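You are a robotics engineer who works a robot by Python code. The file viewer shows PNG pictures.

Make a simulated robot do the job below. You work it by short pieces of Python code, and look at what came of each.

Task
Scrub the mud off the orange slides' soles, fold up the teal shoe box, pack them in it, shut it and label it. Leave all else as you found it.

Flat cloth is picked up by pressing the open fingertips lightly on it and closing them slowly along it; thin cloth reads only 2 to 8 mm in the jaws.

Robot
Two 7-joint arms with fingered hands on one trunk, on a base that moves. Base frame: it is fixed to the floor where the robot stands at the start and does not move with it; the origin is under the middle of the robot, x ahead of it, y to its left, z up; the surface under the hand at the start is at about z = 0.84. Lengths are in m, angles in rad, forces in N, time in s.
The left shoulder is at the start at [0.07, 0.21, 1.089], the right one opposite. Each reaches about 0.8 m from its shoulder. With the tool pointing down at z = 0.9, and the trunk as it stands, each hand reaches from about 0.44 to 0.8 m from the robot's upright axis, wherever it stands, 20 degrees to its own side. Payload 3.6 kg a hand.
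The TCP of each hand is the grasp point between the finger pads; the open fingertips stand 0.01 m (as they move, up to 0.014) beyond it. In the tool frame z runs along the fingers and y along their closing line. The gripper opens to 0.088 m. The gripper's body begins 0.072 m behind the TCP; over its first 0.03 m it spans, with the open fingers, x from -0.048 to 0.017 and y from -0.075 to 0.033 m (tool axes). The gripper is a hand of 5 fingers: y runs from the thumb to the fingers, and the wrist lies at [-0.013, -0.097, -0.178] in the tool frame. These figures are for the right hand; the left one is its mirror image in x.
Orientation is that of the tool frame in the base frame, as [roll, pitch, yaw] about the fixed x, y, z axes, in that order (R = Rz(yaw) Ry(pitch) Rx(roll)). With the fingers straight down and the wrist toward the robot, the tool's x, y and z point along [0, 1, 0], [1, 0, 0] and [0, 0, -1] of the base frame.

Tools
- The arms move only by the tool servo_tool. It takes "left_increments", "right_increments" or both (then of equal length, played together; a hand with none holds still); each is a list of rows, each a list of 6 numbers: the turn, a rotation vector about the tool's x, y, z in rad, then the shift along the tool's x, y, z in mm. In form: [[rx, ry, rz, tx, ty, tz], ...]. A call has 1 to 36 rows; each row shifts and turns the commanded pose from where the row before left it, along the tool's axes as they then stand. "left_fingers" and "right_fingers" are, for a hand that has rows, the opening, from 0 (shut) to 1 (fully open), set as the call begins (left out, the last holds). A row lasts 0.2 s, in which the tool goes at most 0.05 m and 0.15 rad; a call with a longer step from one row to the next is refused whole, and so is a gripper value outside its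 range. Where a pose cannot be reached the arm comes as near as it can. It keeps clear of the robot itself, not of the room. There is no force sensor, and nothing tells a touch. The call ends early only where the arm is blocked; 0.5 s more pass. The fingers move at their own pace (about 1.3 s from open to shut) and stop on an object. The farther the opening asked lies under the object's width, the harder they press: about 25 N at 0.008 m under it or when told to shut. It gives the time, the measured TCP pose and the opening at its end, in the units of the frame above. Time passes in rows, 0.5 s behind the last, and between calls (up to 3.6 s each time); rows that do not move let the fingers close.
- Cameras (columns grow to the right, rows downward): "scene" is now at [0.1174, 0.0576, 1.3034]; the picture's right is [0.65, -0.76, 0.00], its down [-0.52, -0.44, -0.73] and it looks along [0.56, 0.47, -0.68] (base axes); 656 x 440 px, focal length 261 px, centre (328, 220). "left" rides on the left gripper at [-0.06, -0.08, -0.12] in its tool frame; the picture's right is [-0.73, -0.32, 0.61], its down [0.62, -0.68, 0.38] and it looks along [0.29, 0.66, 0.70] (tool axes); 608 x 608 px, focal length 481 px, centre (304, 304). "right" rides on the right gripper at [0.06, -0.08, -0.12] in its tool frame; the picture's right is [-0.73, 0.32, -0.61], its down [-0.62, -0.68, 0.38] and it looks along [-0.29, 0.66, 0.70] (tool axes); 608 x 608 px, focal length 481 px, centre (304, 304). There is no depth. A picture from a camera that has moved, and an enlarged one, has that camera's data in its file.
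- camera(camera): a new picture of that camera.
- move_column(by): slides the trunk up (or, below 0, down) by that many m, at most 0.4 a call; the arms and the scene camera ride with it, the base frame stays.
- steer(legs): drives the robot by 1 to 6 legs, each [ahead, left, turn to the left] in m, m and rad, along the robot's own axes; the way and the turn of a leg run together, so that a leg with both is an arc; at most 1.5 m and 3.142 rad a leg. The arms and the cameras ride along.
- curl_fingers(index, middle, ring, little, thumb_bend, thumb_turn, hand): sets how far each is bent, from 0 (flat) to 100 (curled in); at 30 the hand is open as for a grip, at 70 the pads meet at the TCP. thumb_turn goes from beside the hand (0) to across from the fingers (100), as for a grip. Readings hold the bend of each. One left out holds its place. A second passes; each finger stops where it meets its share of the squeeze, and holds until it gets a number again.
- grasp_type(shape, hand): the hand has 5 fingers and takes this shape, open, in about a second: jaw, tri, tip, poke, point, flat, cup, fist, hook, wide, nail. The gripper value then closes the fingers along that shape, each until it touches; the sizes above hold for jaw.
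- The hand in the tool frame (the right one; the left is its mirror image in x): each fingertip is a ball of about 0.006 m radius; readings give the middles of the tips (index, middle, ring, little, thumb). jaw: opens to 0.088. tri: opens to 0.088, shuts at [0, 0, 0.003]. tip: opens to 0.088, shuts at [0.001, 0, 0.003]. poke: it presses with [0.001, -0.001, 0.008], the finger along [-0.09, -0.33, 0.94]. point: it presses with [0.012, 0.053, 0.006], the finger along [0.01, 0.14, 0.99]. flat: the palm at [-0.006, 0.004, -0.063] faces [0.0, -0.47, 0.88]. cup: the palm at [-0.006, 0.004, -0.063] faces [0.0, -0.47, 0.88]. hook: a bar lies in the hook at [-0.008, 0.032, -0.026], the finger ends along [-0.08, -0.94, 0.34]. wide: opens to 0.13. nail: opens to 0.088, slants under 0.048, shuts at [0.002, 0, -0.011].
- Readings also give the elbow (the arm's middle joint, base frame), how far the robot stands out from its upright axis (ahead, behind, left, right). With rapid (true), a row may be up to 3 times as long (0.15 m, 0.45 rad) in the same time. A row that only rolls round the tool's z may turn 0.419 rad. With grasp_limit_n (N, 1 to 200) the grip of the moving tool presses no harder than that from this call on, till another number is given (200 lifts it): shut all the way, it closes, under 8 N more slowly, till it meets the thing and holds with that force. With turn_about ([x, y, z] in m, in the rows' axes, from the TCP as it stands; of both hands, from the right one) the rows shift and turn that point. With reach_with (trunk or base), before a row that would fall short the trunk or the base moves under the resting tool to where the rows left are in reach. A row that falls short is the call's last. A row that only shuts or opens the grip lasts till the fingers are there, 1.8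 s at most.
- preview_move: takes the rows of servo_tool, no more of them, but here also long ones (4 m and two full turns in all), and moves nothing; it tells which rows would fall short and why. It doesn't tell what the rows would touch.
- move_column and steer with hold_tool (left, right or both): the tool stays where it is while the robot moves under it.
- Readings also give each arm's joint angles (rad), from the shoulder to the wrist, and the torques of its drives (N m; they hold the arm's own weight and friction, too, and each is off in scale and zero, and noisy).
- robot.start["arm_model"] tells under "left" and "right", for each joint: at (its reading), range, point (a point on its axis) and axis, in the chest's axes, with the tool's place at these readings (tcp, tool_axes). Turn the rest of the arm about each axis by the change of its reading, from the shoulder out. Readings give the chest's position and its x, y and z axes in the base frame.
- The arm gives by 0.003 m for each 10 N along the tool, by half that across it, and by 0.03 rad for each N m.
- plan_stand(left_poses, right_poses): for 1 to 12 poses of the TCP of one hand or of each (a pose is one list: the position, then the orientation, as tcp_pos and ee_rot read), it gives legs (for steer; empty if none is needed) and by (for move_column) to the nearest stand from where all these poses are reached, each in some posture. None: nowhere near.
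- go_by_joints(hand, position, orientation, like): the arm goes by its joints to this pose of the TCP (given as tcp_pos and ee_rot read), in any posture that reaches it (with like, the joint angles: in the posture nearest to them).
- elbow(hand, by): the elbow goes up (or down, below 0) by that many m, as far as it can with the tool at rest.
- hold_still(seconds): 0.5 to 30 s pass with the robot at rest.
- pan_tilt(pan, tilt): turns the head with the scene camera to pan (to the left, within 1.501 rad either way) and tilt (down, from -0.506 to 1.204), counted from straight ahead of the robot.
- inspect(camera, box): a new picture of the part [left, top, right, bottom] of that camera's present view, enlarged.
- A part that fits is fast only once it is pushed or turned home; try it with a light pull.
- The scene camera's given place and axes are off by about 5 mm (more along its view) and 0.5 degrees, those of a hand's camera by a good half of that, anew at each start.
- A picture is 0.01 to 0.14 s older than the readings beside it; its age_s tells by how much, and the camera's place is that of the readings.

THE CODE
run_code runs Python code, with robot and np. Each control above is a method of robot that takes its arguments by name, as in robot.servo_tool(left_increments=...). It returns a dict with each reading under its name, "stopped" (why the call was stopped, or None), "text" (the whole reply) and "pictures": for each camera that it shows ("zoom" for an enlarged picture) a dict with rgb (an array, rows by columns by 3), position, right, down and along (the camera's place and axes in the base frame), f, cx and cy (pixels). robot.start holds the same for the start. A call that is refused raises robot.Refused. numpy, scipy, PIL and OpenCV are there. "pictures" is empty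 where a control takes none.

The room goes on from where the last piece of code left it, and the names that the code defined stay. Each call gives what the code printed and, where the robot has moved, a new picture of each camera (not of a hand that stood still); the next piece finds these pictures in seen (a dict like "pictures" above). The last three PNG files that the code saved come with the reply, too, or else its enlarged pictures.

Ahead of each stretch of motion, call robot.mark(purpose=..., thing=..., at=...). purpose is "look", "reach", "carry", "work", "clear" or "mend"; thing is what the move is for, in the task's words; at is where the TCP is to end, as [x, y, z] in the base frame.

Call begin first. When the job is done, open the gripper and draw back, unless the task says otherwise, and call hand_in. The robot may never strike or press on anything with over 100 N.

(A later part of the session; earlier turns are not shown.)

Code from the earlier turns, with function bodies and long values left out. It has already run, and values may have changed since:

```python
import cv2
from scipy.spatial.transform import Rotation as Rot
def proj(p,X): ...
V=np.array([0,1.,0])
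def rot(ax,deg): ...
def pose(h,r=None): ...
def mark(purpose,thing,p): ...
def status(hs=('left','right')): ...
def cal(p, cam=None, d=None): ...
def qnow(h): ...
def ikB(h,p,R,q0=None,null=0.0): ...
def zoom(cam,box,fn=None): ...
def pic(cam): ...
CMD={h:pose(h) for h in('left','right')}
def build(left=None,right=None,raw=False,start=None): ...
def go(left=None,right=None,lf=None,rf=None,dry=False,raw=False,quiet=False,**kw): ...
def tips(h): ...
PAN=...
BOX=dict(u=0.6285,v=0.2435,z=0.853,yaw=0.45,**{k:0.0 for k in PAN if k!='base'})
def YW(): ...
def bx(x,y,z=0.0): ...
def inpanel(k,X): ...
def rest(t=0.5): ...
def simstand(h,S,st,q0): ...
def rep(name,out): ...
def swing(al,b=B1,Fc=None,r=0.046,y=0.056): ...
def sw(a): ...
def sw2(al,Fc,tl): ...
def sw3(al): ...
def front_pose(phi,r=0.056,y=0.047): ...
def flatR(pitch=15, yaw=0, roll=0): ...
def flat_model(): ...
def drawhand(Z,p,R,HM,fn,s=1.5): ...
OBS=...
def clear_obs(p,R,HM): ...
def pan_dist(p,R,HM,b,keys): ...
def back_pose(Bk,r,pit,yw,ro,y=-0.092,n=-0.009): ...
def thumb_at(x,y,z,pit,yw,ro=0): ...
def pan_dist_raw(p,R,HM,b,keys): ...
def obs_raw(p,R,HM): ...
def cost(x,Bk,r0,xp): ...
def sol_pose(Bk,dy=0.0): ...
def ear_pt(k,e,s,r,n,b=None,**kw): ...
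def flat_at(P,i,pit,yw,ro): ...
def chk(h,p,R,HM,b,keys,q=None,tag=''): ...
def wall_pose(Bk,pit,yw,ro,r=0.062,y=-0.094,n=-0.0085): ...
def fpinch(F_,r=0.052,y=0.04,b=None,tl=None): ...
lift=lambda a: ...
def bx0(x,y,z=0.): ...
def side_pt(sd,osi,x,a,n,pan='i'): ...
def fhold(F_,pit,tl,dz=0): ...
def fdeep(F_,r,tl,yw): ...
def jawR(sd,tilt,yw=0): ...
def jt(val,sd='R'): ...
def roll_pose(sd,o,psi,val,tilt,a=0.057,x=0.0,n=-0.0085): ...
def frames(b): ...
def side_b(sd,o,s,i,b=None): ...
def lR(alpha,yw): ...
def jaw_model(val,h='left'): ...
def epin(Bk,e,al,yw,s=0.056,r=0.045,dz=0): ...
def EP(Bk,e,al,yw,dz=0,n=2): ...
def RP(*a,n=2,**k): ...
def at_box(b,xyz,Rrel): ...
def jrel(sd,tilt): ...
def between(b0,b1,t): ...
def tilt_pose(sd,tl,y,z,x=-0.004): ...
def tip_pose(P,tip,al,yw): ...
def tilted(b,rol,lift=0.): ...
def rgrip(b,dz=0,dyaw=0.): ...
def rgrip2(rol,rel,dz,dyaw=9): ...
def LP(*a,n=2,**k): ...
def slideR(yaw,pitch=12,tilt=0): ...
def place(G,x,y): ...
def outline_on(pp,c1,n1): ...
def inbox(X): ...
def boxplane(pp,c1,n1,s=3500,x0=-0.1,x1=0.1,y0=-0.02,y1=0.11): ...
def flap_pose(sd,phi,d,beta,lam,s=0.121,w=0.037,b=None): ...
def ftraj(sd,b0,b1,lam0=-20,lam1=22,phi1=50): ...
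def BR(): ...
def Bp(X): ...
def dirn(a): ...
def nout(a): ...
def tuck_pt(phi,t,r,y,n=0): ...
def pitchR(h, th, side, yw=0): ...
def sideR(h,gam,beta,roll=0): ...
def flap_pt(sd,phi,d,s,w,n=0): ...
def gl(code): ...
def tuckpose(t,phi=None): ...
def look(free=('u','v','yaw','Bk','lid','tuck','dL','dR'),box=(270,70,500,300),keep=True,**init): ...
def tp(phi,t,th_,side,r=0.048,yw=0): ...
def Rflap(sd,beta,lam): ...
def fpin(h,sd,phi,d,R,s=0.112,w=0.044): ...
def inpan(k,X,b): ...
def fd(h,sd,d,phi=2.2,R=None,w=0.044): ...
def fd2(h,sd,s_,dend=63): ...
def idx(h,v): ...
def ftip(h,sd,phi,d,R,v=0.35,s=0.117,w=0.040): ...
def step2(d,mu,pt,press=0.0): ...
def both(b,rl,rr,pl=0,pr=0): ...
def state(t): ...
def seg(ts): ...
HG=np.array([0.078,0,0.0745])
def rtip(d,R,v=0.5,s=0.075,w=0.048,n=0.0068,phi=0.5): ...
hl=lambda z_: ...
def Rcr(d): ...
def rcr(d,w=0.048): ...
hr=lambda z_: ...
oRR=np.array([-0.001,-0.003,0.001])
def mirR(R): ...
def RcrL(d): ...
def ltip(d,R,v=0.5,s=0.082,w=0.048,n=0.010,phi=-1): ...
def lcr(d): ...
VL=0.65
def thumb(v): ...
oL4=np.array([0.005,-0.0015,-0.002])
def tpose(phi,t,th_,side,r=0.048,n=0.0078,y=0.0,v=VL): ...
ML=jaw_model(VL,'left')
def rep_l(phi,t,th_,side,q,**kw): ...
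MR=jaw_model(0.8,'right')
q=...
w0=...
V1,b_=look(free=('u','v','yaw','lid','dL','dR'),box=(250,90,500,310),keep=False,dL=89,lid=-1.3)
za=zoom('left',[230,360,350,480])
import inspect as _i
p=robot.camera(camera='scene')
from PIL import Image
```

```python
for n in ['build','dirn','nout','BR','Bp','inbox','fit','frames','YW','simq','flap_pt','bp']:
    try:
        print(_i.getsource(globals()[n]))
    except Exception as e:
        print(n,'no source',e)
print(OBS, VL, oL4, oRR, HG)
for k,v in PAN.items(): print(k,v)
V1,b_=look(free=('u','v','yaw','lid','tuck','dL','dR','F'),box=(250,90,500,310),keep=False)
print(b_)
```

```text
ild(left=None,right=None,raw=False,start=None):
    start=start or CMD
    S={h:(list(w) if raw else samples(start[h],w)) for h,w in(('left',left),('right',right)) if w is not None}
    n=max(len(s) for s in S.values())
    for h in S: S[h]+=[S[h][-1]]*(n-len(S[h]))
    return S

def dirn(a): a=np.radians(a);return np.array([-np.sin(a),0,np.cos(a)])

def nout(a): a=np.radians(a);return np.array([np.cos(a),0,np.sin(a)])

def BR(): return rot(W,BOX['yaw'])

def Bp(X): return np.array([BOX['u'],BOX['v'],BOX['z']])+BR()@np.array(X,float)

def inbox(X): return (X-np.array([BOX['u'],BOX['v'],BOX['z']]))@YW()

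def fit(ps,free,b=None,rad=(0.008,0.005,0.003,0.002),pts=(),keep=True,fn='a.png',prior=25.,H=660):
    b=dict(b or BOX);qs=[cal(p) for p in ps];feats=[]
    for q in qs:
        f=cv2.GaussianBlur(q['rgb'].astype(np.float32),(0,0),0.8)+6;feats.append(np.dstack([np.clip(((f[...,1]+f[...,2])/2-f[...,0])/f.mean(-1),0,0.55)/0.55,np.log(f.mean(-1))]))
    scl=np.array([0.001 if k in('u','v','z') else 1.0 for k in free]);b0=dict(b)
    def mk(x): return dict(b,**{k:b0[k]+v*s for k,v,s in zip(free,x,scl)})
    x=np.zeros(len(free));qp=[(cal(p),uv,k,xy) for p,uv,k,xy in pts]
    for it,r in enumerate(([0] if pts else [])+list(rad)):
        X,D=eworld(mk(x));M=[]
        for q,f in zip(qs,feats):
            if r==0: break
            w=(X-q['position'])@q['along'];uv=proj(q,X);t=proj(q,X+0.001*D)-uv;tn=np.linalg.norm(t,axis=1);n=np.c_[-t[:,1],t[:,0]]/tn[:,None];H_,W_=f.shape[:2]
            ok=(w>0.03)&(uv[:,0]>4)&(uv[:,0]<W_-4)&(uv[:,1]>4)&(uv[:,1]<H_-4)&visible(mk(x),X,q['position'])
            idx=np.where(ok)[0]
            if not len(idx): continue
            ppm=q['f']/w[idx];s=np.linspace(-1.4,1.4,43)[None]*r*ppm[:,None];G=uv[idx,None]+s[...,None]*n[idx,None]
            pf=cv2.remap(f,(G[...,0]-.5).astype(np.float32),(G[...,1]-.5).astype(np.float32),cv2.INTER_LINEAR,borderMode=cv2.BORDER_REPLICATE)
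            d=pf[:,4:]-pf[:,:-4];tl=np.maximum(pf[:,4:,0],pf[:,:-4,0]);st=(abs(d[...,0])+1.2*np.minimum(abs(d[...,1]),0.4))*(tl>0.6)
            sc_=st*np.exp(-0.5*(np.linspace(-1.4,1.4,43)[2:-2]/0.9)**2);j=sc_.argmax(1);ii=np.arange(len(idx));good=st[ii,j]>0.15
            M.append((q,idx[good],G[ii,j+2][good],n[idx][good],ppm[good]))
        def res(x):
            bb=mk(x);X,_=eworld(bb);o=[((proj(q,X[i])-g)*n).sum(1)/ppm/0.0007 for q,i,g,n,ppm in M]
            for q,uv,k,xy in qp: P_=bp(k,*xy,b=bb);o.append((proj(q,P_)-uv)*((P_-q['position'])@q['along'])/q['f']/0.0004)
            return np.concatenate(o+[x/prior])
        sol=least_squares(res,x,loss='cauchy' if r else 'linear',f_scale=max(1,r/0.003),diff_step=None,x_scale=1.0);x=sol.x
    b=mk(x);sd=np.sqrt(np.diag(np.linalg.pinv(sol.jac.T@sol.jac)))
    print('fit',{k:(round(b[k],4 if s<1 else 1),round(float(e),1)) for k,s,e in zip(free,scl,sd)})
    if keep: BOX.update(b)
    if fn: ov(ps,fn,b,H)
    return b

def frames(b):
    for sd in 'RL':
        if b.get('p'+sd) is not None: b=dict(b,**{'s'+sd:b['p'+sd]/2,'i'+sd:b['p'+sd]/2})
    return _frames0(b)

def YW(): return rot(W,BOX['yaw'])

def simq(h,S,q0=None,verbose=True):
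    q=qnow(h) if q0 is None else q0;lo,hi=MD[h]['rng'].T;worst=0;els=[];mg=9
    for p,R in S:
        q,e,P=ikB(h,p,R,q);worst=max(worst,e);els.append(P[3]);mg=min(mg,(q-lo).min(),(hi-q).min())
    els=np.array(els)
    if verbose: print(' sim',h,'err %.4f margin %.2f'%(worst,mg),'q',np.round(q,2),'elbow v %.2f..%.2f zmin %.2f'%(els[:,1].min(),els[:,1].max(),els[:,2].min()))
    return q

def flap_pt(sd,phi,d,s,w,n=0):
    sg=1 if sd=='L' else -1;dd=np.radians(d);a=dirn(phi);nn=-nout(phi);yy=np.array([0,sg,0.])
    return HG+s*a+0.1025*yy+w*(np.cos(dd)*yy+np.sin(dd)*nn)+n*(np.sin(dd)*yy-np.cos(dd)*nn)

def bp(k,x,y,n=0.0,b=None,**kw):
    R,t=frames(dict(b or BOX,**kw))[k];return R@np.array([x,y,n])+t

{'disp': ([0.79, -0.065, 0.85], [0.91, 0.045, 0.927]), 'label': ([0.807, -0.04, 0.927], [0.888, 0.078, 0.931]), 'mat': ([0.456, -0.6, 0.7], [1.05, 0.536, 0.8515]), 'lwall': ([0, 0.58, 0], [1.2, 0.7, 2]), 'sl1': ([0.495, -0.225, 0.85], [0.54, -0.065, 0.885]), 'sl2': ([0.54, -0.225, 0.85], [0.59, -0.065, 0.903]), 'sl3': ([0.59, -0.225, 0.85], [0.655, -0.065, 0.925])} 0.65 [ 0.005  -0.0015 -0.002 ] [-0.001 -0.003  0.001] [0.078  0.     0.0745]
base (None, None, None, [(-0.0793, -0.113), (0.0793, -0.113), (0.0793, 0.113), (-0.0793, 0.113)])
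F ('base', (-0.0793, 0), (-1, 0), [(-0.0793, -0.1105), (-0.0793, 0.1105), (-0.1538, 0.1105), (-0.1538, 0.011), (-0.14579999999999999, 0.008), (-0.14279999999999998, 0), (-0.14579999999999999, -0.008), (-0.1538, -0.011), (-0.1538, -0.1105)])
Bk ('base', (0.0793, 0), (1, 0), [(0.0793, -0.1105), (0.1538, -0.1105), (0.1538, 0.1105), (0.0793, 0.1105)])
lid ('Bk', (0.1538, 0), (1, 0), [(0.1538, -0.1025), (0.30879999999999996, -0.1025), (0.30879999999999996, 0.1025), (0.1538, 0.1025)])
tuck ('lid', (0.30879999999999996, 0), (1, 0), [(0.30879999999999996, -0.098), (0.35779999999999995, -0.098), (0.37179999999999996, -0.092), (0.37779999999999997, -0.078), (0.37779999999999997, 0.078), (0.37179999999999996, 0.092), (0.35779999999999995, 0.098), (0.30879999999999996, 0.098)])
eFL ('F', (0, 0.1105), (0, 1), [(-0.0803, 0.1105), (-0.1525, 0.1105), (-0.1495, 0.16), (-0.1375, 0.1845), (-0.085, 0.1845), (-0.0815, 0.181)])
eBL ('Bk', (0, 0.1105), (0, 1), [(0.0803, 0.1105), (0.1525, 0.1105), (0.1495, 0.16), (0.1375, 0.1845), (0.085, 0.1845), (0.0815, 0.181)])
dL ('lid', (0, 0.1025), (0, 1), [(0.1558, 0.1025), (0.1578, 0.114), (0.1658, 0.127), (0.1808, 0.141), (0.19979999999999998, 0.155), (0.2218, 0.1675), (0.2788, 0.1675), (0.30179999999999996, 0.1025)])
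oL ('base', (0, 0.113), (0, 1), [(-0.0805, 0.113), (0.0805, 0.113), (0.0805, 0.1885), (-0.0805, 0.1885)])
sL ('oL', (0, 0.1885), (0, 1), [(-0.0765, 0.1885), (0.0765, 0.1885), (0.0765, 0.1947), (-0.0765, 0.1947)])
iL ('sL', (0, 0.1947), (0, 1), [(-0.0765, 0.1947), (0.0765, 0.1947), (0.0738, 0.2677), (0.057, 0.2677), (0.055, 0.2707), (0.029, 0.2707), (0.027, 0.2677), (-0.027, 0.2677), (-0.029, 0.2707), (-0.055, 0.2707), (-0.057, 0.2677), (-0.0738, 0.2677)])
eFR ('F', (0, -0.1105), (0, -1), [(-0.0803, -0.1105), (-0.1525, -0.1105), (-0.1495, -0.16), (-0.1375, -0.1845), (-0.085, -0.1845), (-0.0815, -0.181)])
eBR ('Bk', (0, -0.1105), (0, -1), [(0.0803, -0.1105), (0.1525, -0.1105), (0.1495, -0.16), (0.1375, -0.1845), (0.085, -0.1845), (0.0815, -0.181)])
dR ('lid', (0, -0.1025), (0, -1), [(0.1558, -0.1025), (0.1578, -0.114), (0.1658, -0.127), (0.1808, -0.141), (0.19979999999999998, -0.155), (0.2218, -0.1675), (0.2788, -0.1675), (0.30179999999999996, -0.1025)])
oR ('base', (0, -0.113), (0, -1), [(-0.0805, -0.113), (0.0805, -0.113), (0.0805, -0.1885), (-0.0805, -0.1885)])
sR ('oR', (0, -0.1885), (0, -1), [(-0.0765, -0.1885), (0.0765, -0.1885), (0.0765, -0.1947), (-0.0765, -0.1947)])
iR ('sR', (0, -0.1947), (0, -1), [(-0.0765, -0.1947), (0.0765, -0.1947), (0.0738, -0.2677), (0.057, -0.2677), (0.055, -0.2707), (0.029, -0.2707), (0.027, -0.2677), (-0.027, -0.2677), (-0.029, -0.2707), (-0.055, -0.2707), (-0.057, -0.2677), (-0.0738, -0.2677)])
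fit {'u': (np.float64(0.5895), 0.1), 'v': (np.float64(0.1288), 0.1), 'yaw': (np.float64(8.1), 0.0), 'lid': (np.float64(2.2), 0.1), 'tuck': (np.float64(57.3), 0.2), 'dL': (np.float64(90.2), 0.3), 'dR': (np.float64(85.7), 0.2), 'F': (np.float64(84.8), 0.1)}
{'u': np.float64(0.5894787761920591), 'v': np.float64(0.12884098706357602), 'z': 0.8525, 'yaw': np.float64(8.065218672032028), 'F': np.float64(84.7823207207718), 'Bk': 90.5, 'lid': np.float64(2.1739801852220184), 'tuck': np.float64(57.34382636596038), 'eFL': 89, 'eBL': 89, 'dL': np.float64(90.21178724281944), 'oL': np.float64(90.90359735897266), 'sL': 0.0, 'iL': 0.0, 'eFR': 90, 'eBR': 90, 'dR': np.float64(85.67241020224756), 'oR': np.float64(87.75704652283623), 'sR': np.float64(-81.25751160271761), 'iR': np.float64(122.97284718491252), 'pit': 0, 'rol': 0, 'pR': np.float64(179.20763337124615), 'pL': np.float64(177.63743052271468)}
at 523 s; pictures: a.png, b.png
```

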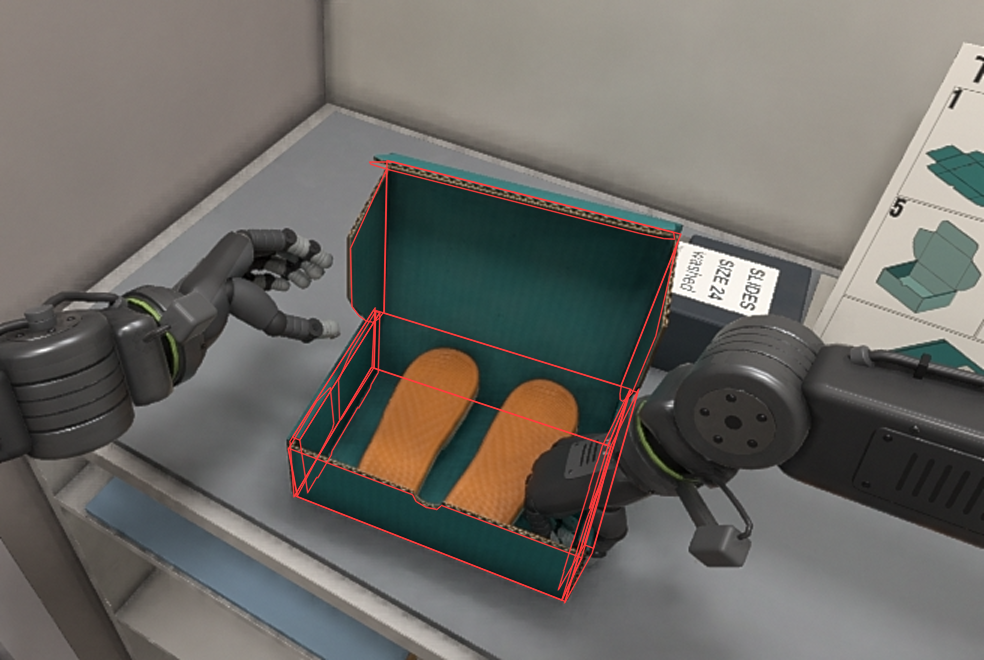

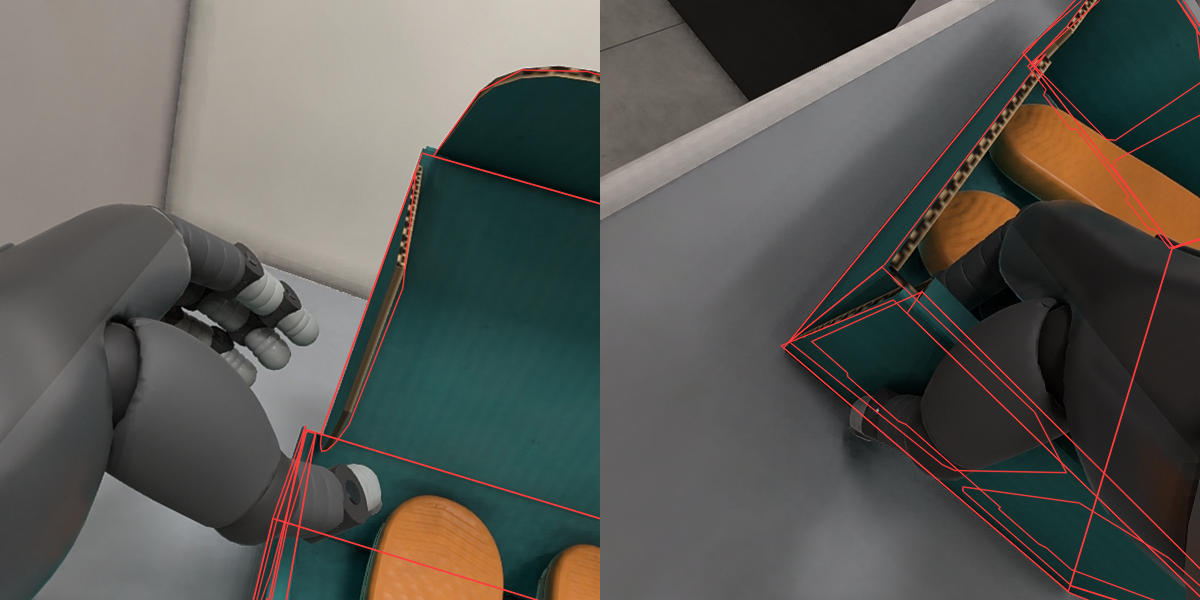

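```python
BOX.update(u=0.5895,v=0.1291,yaw=8.15,lid=-0.5,tuck=62,dL=89,dR=85,F=86)
print('L in box',inbox(pose('left')[0]).round(3),'R',inbox(pose('right')[0]).round(3),inbox(CMD['right'][0]).round(3))
p0,R0=tpose(0,62,32,30); print(inbox(p0).round(3))
RL0=CMD['left'][1]
ML=jaw_model(VL,'left')
def mixR(Ra,Rb,s): return Rot.from_rotvec(s*Rot.from_matrix(Rb@Ra.T).as_rotvec()).as_matrix()@Ra
Lw=[(Bp([-0.02,0.14,0.215]),mixR(RL0,R0,0.2),3),(Bp([-0.005,0.115,0.285]),mixR(RL0,R0,0.55),3),(p0+BR()@np.array([0.006,0.03,0.03]),mixR(RL0,R0,0.92),3),(p0+BR()@(nout(62)*0.004),R0,3)]
Rr0=CMD['right'][1]
RB=rot(BR()@V,7)@jawR('R',12,0)
pr=CMD['right'][0]
Rw=[(pr+[0,0,0.010],Rr0,3),(pr+[0,0,0.035],Rr0,2),(Bp([-0.05,-0.113,0.098]),mixR(Rr0,RB,0.3),3),(Bp([-0.03,-0.16,0.11]),mixR(Rr0,RB,0.6),2),(Bp([0.02,-0.19,0.11]),RB,2)]
S=go(left=Lw,right=Rw,dry=True)
q=None
for i,(p,R) in enumerate(S['left']): q=chk('left',p-oL4,R,ML,BOX,['lid','tuck','dL'],q,'L%d'%i)
q=None;MR=jaw_model(0.22,'right')
for i,(p,R) in enumerate(S['right']): q=chk('right',p,R,MR,BOX,['lid','tuck','dR','oR','iR','F'],q,'R%d %s'%(i,inbox(p).round(3)))
```

```text
L in box [-0.006  0.12   0.157] R [-0.049 -0.107  0.018] [-0.051 -0.11   0.011]
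[ 0.073 -0.001  0.277]
left 12 rows, max 53.2 0.096
 sim left err 0.0002 margin 0.31 q [ 1.46  0.69 -1.37  1.87  0.63 -0.68  1.39] elbow v 0.41..0.46 zmin 1.09
right 12 rows, max 32.9 0.109
 sim right err 0.0002 margin 0.34 q [ 1.24  0.98 -1.34  1.6   2.13 -1.03 -0.94] elbow v -0.40..-0.32 zmin 1.12
every row is in reach
L0 0.0 [ 0.84  1.13 -1.11  2.15  0.11 -0.55  2.2 ] el [0.12 0.45 1.09] {} {}
L1 0.0 [ 0.91  1.21 -1.12  2.2   0.2  -0.53  2.14] el [0.11 0.45 1.11] {} {}
L2 0.0 [ 1.01  1.25 -1.16  2.22  0.33 -0.51  2.03] el [0.1  0.46 1.13] {} {}
L3 0.0 [ 1.13  1.25 -1.19  2.22  0.47 -0.52  1.89] el [0.1  0.46 1.14] {} {}
L4 0.0 [ 1.25  1.23 -1.23  2.21  0.62 -0.56  1.73] el [0.12 0.46 1.16] {} {}
L5 0.0 [ 1.34  1.18 -1.25  2.18  0.71 -0.59  1.6 ] el [0.13 0.46 1.16] {} {}
L6 0.0 [ 1.41  1.05 -1.28  2.1   0.75 -0.62  1.49] el [0.17 0.45 1.17] {} {}
L7 0.0001 [ 1.47  0.87 -1.32  1.95  0.77 -0.65  1.39] el [0.23 0.43 1.17] {} {'tuck': (0.018, 29)}
L8 0.0 [ 1.51  0.77 -1.34  1.87  0.77 -0.66  1.34] el [0.25 0.42 1.18] {} {}
L9 0.0 [ 1.49  0.74 -1.35  1.88  0.72 -0.67  1.35] el [0.26 0.41 1.18] {} {}
L10 0.0 [ 1.47  0.72 -1.35  1.89  0.67 -0.68  1.37] el [0.27 0.41 1.17] {} {'tuck': (0.011, 29)}
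L11 0.0002 [ 1.45  0.71 -1.35  1.89  0.63 -0.69  1.38] el [0.27 0.41 1.16] {} {'tuck': (0.003, 29)}
R0 [-0.051 -0.11   0.013] 0.0 [ 1.32  0.68 -1.65  1.8   1.46 -1.01 -0.33] el [ 0.53 -0.32  1.12] {'mat': 0.001} {'oR': (-0.01, 33), 'iR': (-0.004, 33), 'F': (0.014, 2)}
R1 [-0.051 -0.11   0.016] 0.0 [ 1.33  0.68 -1.65  1.8   1.47 -1.01 -0.33] el [ 0.53 -0.32  1.12] {'mat': 0.004} {'oR': (-0.01, 33), 'iR': (-0.004, 33), 'F': (0.014, 2)}
R2 [-0.051 -0.11   0.021] 0.0 [ 1.33  0.69 -1.64  1.81  1.47 -1.02 -0.32] el [ 0.53 -0.32  1.12] {'mat': 0.009} {'oR': (-0.007, 33), 'iR': (-0.002, 33), 'F': (0.015, 2)}
R3 [-0.051 -0.11   0.031] 0.0002 [ 1.35  0.69 -1.63  1.82  1.49 -1.04 -0.32] el [ 0.53 -0.32  1.13] {'mat': 0.019} {'oR': (-0.004, 32), 'iR': (0.002, 32), 'F': (0.016, 2)}
R4 [-0.051 -0.11   0.046] 0.0 [ 1.38  0.7  -1.62  1.84  1.51 -1.06 -0.31] el [ 0.53 -0.32  1.14] {} {'oR': (0.002, 31), 'iR': (0.004, 0), 'F': (0.017, 2)}
R5 [-0.05  -0.11   0.064] 0.0 [ 1.4   0.72 -1.59  1.86  1.55 -1.08 -0.31] el [ 0.53 -0.33  1.14] {} {'dR': (0.018, 21), 'oR': (0.003, 29), 'iR': (0.005, 0), 'F': (0.018, 1)}
R6 [-0.05  -0.111  0.084] 0.0 [ 1.41  0.76 -1.56  1.88  1.6  -1.07 -0.33] el [ 0.53 -0.34  1.15] {} {'dR': (0.017, 21), 'oR': (0.007, 29), 'iR': (0.006, 0)}
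R7 [-0.05  -0.113  0.098] 0.0 [ 1.41  0.79 -1.52  1.89  1.66 -1.05 -0.36] el [ 0.52 -0.35  1.15] {} {'dR': (0.017, 20), 'oR': (0.018, 5), 'iR': (0.013, 5)}
R8 [-0.044 -0.133  0.106] 0.0 [ 1.38  0.88 -1.48  1.9   1.74 -1.02 -0.45] el [ 0.51 -0.37  1.15] {} {'dR': (0.009, 19), 'oR': (0.019, 5)}
R9 [-0.03 -0.16  0.11] 0.0 [ 1.34  0.96 -1.44  1.86  1.86 -1.01 -0.6 ] el [ 0.5  -0.4   1.14] {} {'dR': (0.01, 17)}
R10 [-0.003 -0.178  0.11 ] 0.0001 [ 1.28  0.99 -1.39  1.73  2.02 -1.01 -0.8 ] el [ 0.49 -0.4   1.14] {'sl3': 0.026} {}
R11 [ 0.02 -0.19  0.11] 0.0 [ 1.24  0.98 -1.34  1.6   2.13 -1.03 -0.94] el [ 0.49 -0.4   1.13] {'sl3': 0.025} {}
at 523 s; pictures: scene
```

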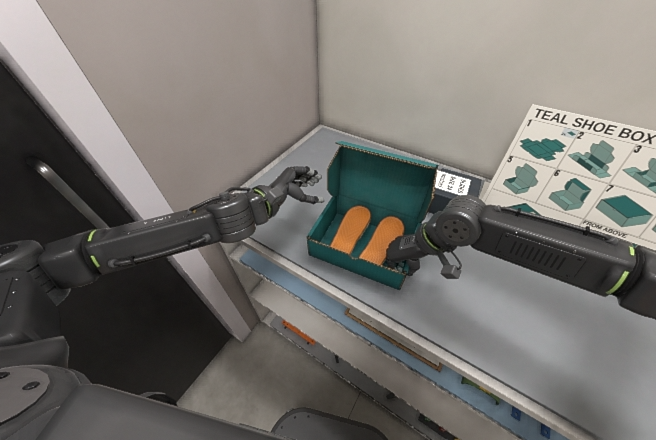

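```python
for k in ('sl1','sl2','sl3'): OBS.pop(k,None)
Lw=[(Bp([-0.02,0.14,0.215]),mixR(RL0,R0,0.2),3),(Bp([-0.005,0.115,0.288]),mixR(RL0,R0,0.55),3),(p0+BR()@np.array([0.004,0.03,0.032]),mixR(RL0,R0,0.92),4),(p0+BR()@(nout(62)*0.004),R0,3)]
Rw=[(pr+[0,0,0.010],Rr0,3),(pr+[0,0,0.035],Rr0,2),(Bp([-0.053,-0.113,0.098]),mixR(Rr0,RB,0.2),3),(Bp([-0.045,-0.165,0.11]),mixR(Rr0,RB,0.55),2),(Bp([0.02,-0.19,0.11]),RB,3)]
S=build(Lw,Rw)
print(min(pan_dist(p,R,MR,BOX,['dR'])['dR'][0] for p,R in S['right']), min(pan_dist(p-oL4,R,ML,BOX,['tuck'])['tuck'][0] for p,R in S['left'][:-2]))
mark('reach','teal shoe box lid',Lw[-1][0])
r=go(left=Lw,right=Rw,lf=VL,rf=0.22)
V1,b_=look(free=('u','v','yaw','lid','tuck','dL','dR','F'),box=(250,60,500,310),keep=False)
```

```text
0.018 0.019
left t 527.3 at [0.6601 0.1394 1.1358] dev mm [-3.5  0.9  2.9] deg [-0.1 -0.3  0.2] open 0.0595 q [1.463, 0.705, -1.353, 1.915, 0.618, -0.709, 1.41] el [0.27 0.41 1.16] tq [9.73, 1.23, 6.26, 0.87, -0.21, 0.72, -0.01]
right t 527.3 at [ 0.6384 -0.0542  0.9622] dev mm [ 2.1  1.9 -0.3] deg [ 0.7 -0.2  0.3] open 0.0199 q [1.244, 0.998, -1.337, 1.618, 2.143, -1.028, -0.949] el [ 0.49 -0.4   1.13] tq [12.2, 1.33, 5.36, 1.55, 0.46, 0.22, 0.1]
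fit {'u': (np.float64(0.5902), 0.1), 'v': (np.float64(0.1321), 0.1), 'yaw': (np.float64(8.1), 0.0), 'lid': (np.float64(-0.6), 0.0), 'tuck': (np.float64(64.3), 0.1), 'dL': (np.float64(90.6), 0.2), 'dR': (np.float64(84.3), 0.2), 'F': (np.float64(88.4), 0.1)}
at 527 s; pictures: scene, right, left, a.png, b.png
```

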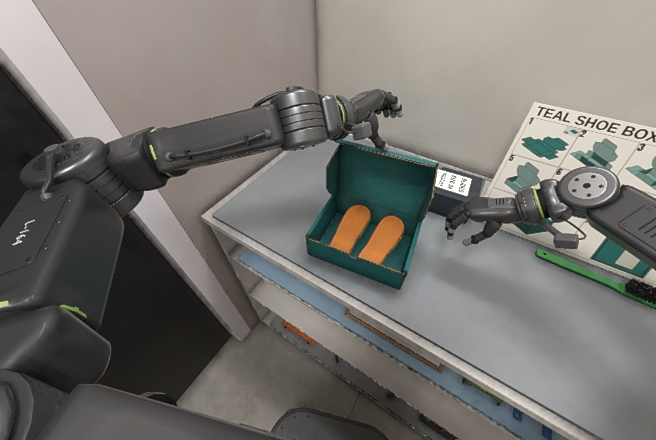

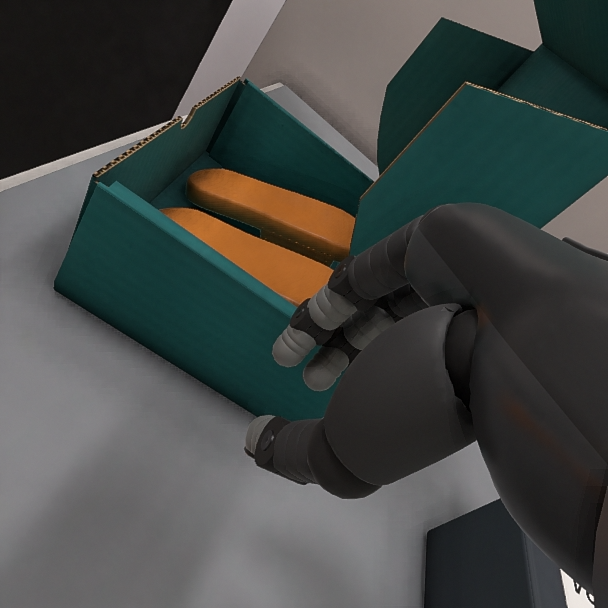

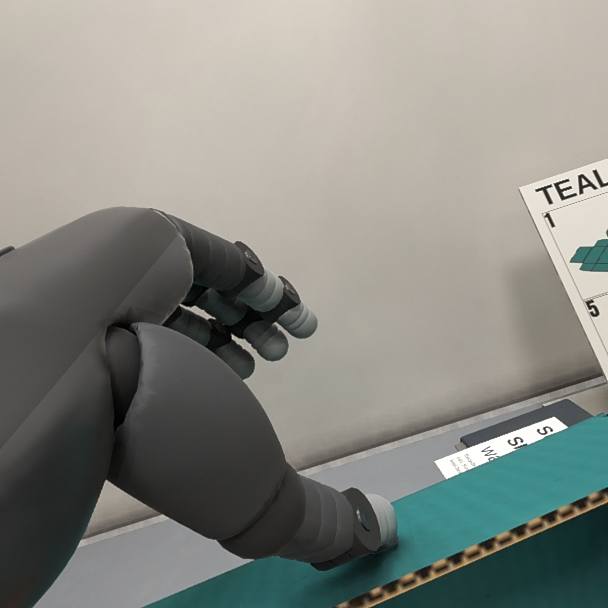

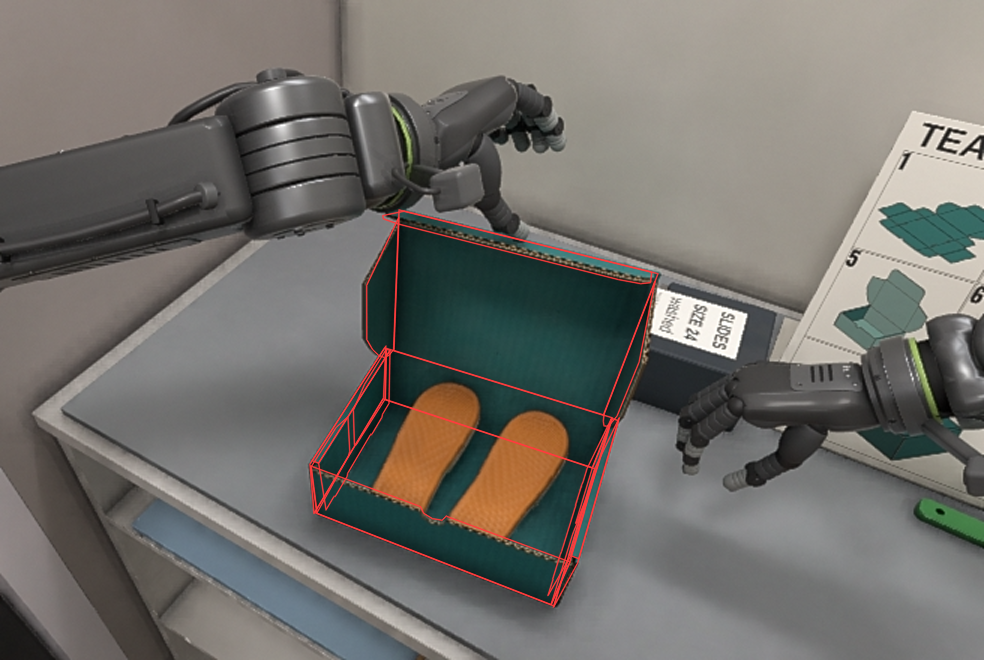

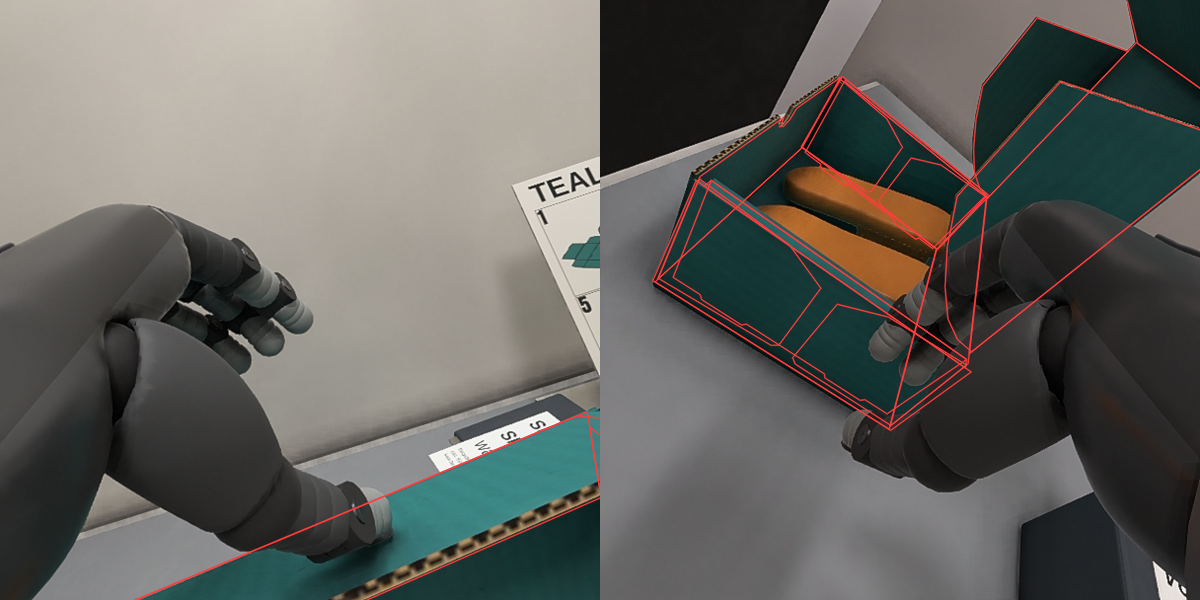

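```python
BOX.update(u=0.5900,v=0.1318,yaw=8.1,F=88)
Lw=[tpose(3,62,32,30)+(1,),tpose(15,63,30,28)+(3,),tpose(30,64,28,24)+(3,)]
mark('work','teal shoe box lid',Lw[-1][0])
r=go(left=Lw)
V1,b_=look(free=('u','v','yaw','lid','tuck','dL','dR','F'),box=(250,60,500,310),keep=False,lid=29,tuck=65,dR=88)
```

```text
left t 529.2 at [0.5715 0.1308 1.0835] dev mm [-5.7  2.2  1.8] deg [ 0.3 -0.5  0.2] open 0.0571 q [1.319, 0.827, -1.354, 2.271, 0.433, -0.979, 1.524] el [0.23 0.43 1.14] tq [7.32, 2.14, 4.83, 1.09, -0.13, 0.05, -0.01]
fit {'u': (np.float64(0.5901), 0.1), 'v': (np.float64(0.1319), 0.1), 'yaw': (np.float64(8.0), 0.0), 'lid': (np.float64(28.5), 0.1), 'tuck': (np.float64(61.1), 0.6), 'dL': (np.float64(88.3), 0.9), 'dR': (np.float64(82.4), 0.3), 'F': (np.float64(88.3), 0.1)}
at 529 s; pictures: scene, left, a.png, b.png
```

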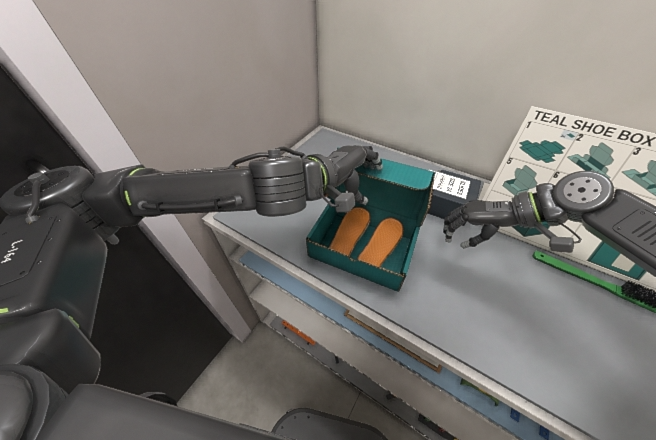

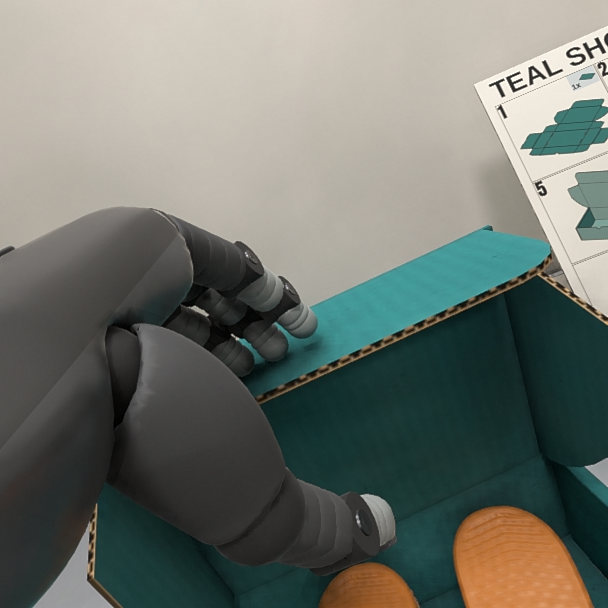

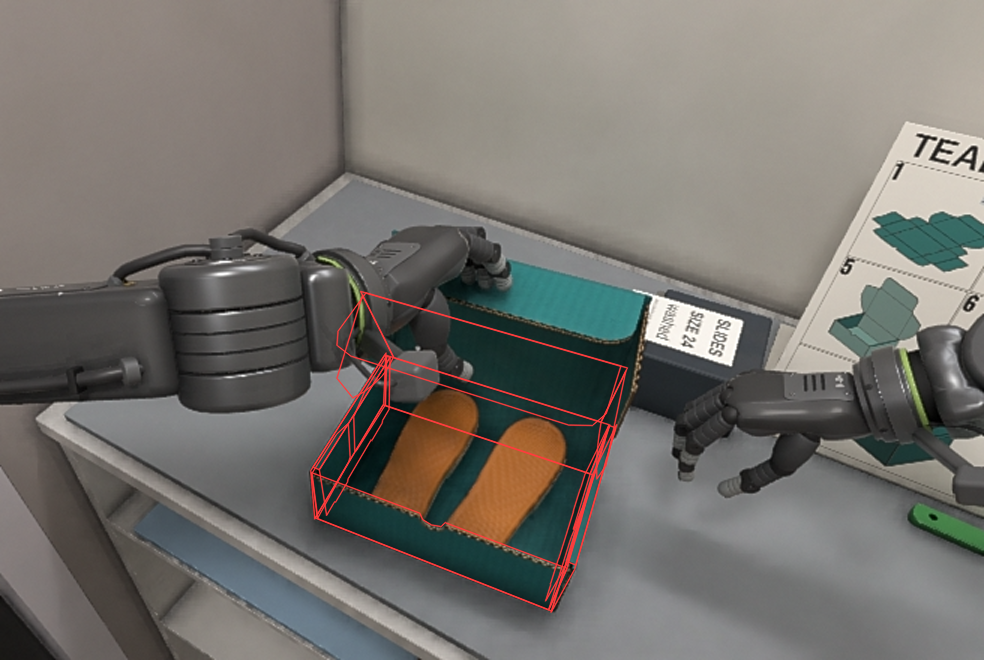

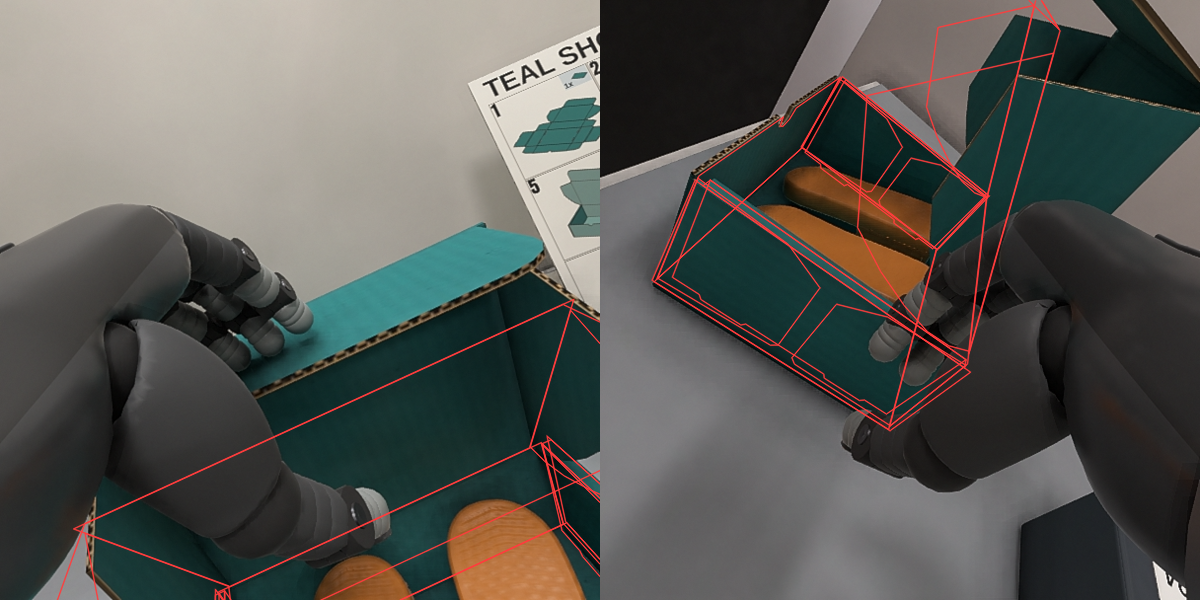

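```python
V1,b_=look(free=('u','v','yaw','lid','tuck','dL','dR','F'),box=(250,60,500,310),keep=False,lid=7,tuck=75,dR=85)
print(inbox(tips('left')).round(4))
z=zoom('left',(440,380,608,548),'c.png')
```

```text
fit {'u': (np.float64(0.5901), 0.1), 'v': (np.float64(0.1316), 0.1), 'yaw': (np.float64(7.9), 0.0), 'lid': (np.float64(5.0), 0.1), 'tuck': (np.float64(79.0), 0.2), 'dL': (np.float64(88.7), 0.4), 'dR': (np.float64(84.6), 0.2), 'F': (np.float64(88.4), 0.1)}
[[ 0.0129 -0.0043  0.2463]
 [ 0.0166  0.0085  0.242 ]
 [ 0.017   0.0232  0.2397]
 [ 0.015   0.0382  0.2439]
 [-0.0499  0.001   0.2122]]
at 529 s; pictures: a.png, b.png, c.png
```

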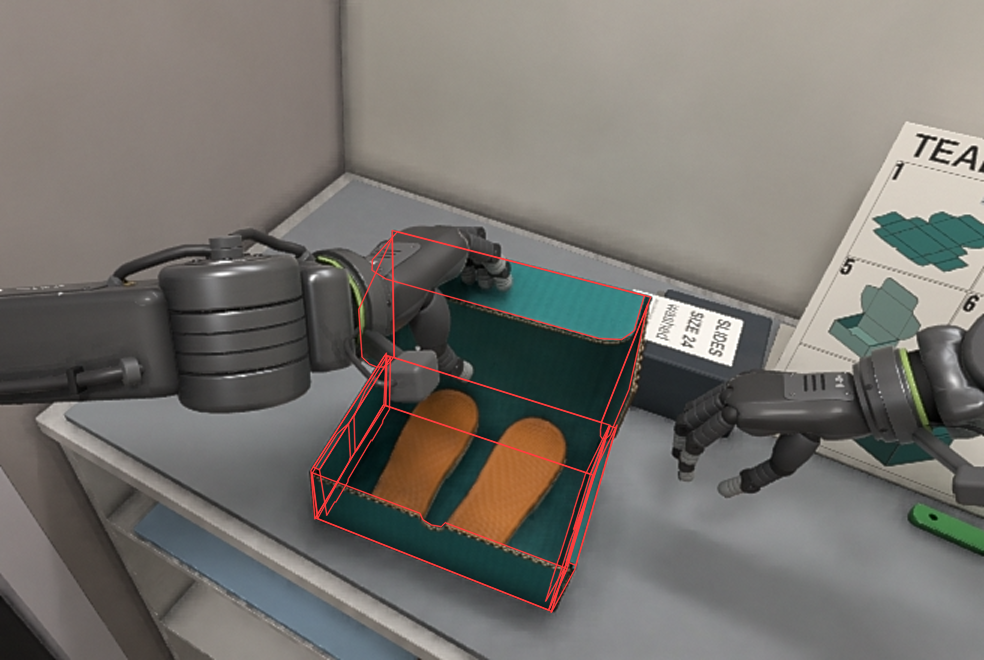

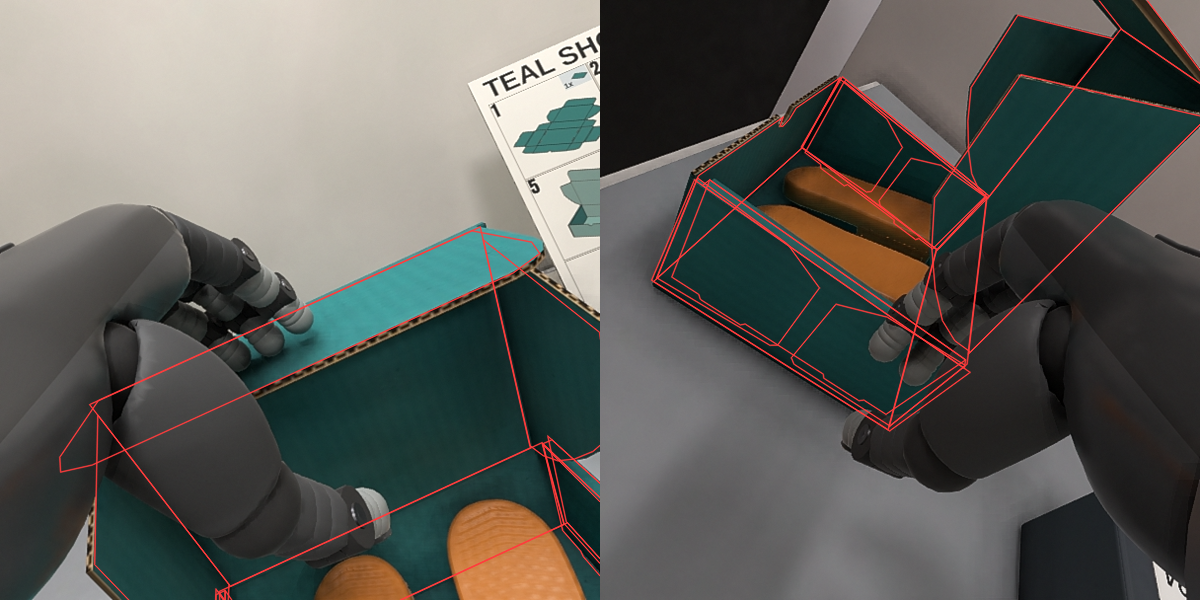

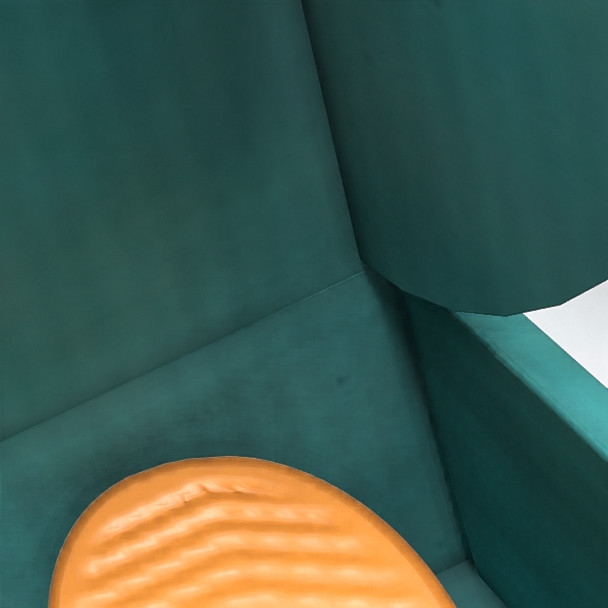

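```python
BOX.update(b_)
def crop(cam,X,half):
    P=cal(pic(cam));uv=proj(P,np.array([X]))[0];w=P['rgb'].shape[1];h=P['rgb'].shape[0]
    x0=int(np.clip(uv[0]-half,0,w-2*half));y0=int(np.clip(uv[1]-half,0,h-2*half))
    return zoom(cam,(x0,y0,x0+2*half,y0+2*half))
def bright(a,g=0.6): return (255*(a/255.)**g).astype(np.uint8)
Zs=[crop('left',Bp([0.065,-0.105,0.08]),50),crop('scene',Bp([0.065,-0.105,0.08]),28),crop('scene',Bp([0.065,0.105,0.08]),28),crop('right',Bp([0.065,0.105,0.08]),50),crop('right',Bp([0.055,-0.105,0.085]),70)]
ims=[cv2.resize(bright(z['rgb']),(600,600)) for z in Zs]
Image.fromarray(np.hstack(ims[:2])).save('a.png');Image.fromarray(np.hstack(ims[2:4])).save('b.png');Image.fromarray(ims[4]).save('c.png')
```

```text
at 529 s; pictures: a.png, b.png, c.png
```

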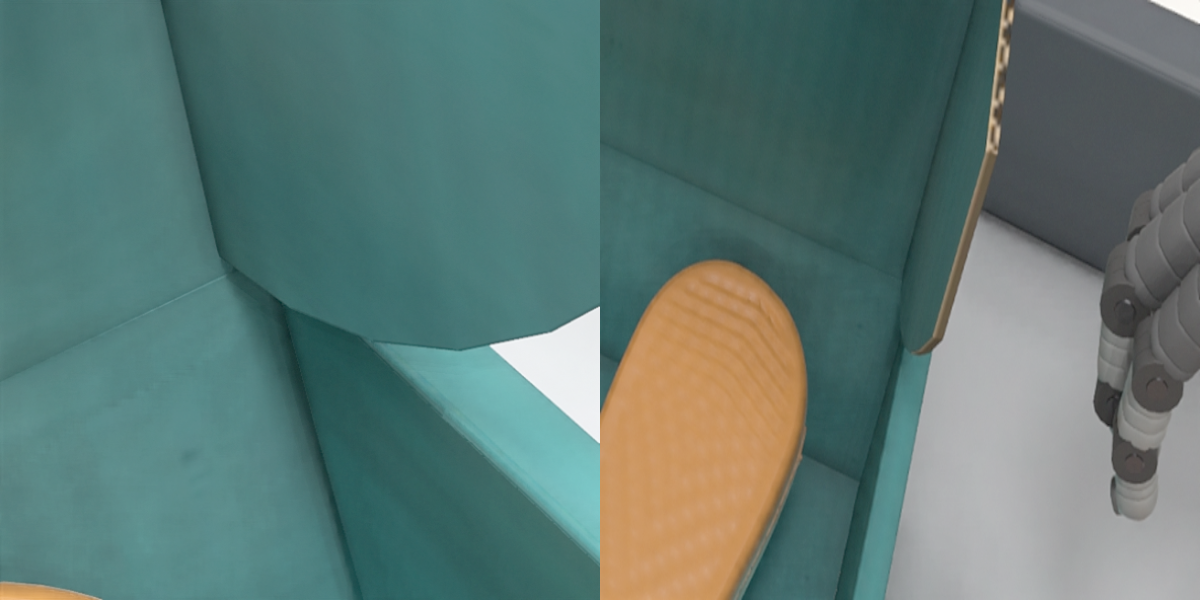

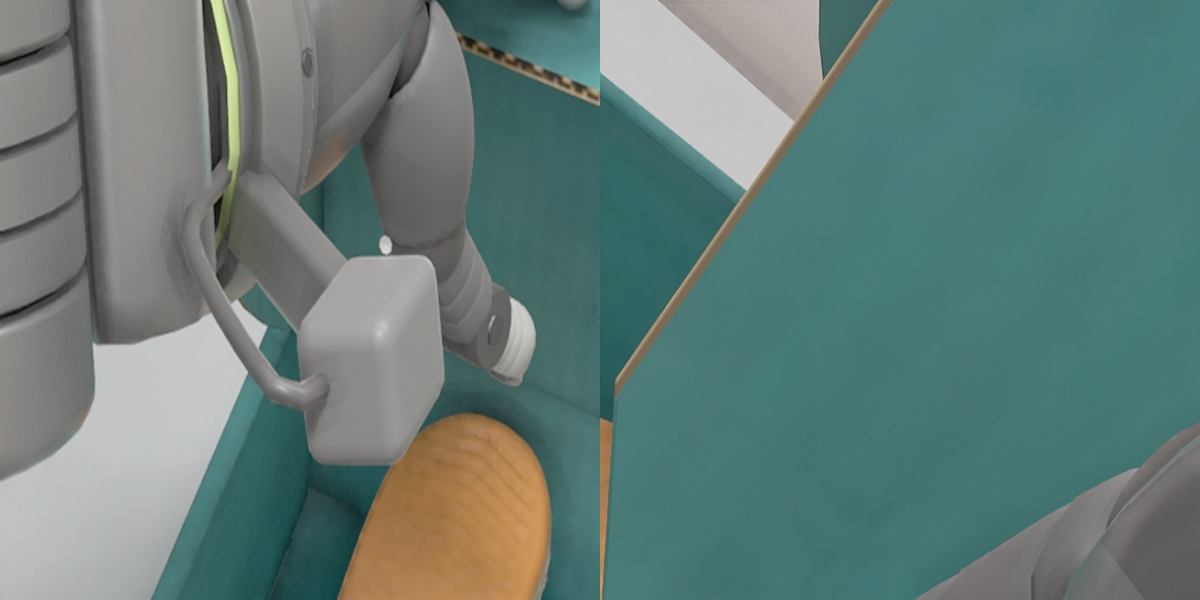

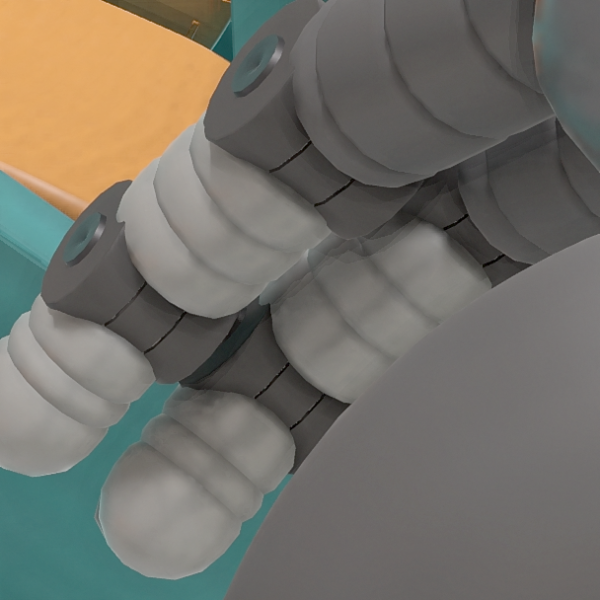

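```python
Z=zoom('scene',(0,0,10,10)) if False else None
P=cal(pic('scene'));uv=proj(P,np.array([Bp([0.06,-0.105,0.078])]))[0];print(uv, inbox(P['position']))
Z=zoom('scene',(int(uv[0])-18,int(uv[1])-18,int(uv[0])+18,int(uv[1])+18));Zc=cal(Z);print(Z['rgb'].shape,Z['f'])
im=cv2.resize(bright(Z['rgb'],0.7),None,fx=2,fy=2,interpolation=cv2.INTER_CUBIC).copy()
im2=im.copy()
pts=[Bp(flap_pt('R',5.5,84.6,s,w,0)) for s,w in[(0.002,0),(0.004,0.0115),(0.012,0.0245),(0.027,0.0385),(0.046,0.0525)]]
for a in proj(Zc,np.array(pts))*2: cv2.circle(im2,(int(a[0]),int(a[1])),4,(255,0,0),-1)
for yy in(-0.1035,-0.1056,-0.1142):
    a=proj(Zc,np.array([Bp([0.0765,yy,0.077]),Bp([0.02,yy,0.077])]))*2;cv2.line(im2,tuple(a[0].astype(int)),tuple(a[1].astype(int)),(255,255,0),1)
Image.fromarray(np.hstack([im,im2])).save('a.png')
P=cal(pic('left'));print(inbox(P['position']))
Z2=Zs[0];Zc2=cal(Z2);im=cv2.resize(bright(Z2['rgb'],0.7),None,fx=1.5,fy=1.5,interpolation=cv2.INTER_CUBIC).copy()
for a in proj(Zc2,np.array(pts))*1.5: cv2.circle(im,(int(a[0]),int(a[1])),4,(255,0,0),-1)
for yy in(-0.1035,-0.1056,-0.1142):
    a=proj(Zc2,np.array([Bp([0.0765,yy,0.077]),Bp([0.02,yy,0.077])]))*1.5;cv2.line(im,tuple(a[0].astype(int)),tuple(a[1].astype(int)),(255,255,0),1)
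Image.fromarray(im).save('b.png')
```

```text
[416.1583 224.8464] [-0.3847 -0.0819  0.547 ]
(440, 656, 3) 3190.9
[-0.1474 -0.0066  0.3115]
at 529 s; pictures: b.png
```

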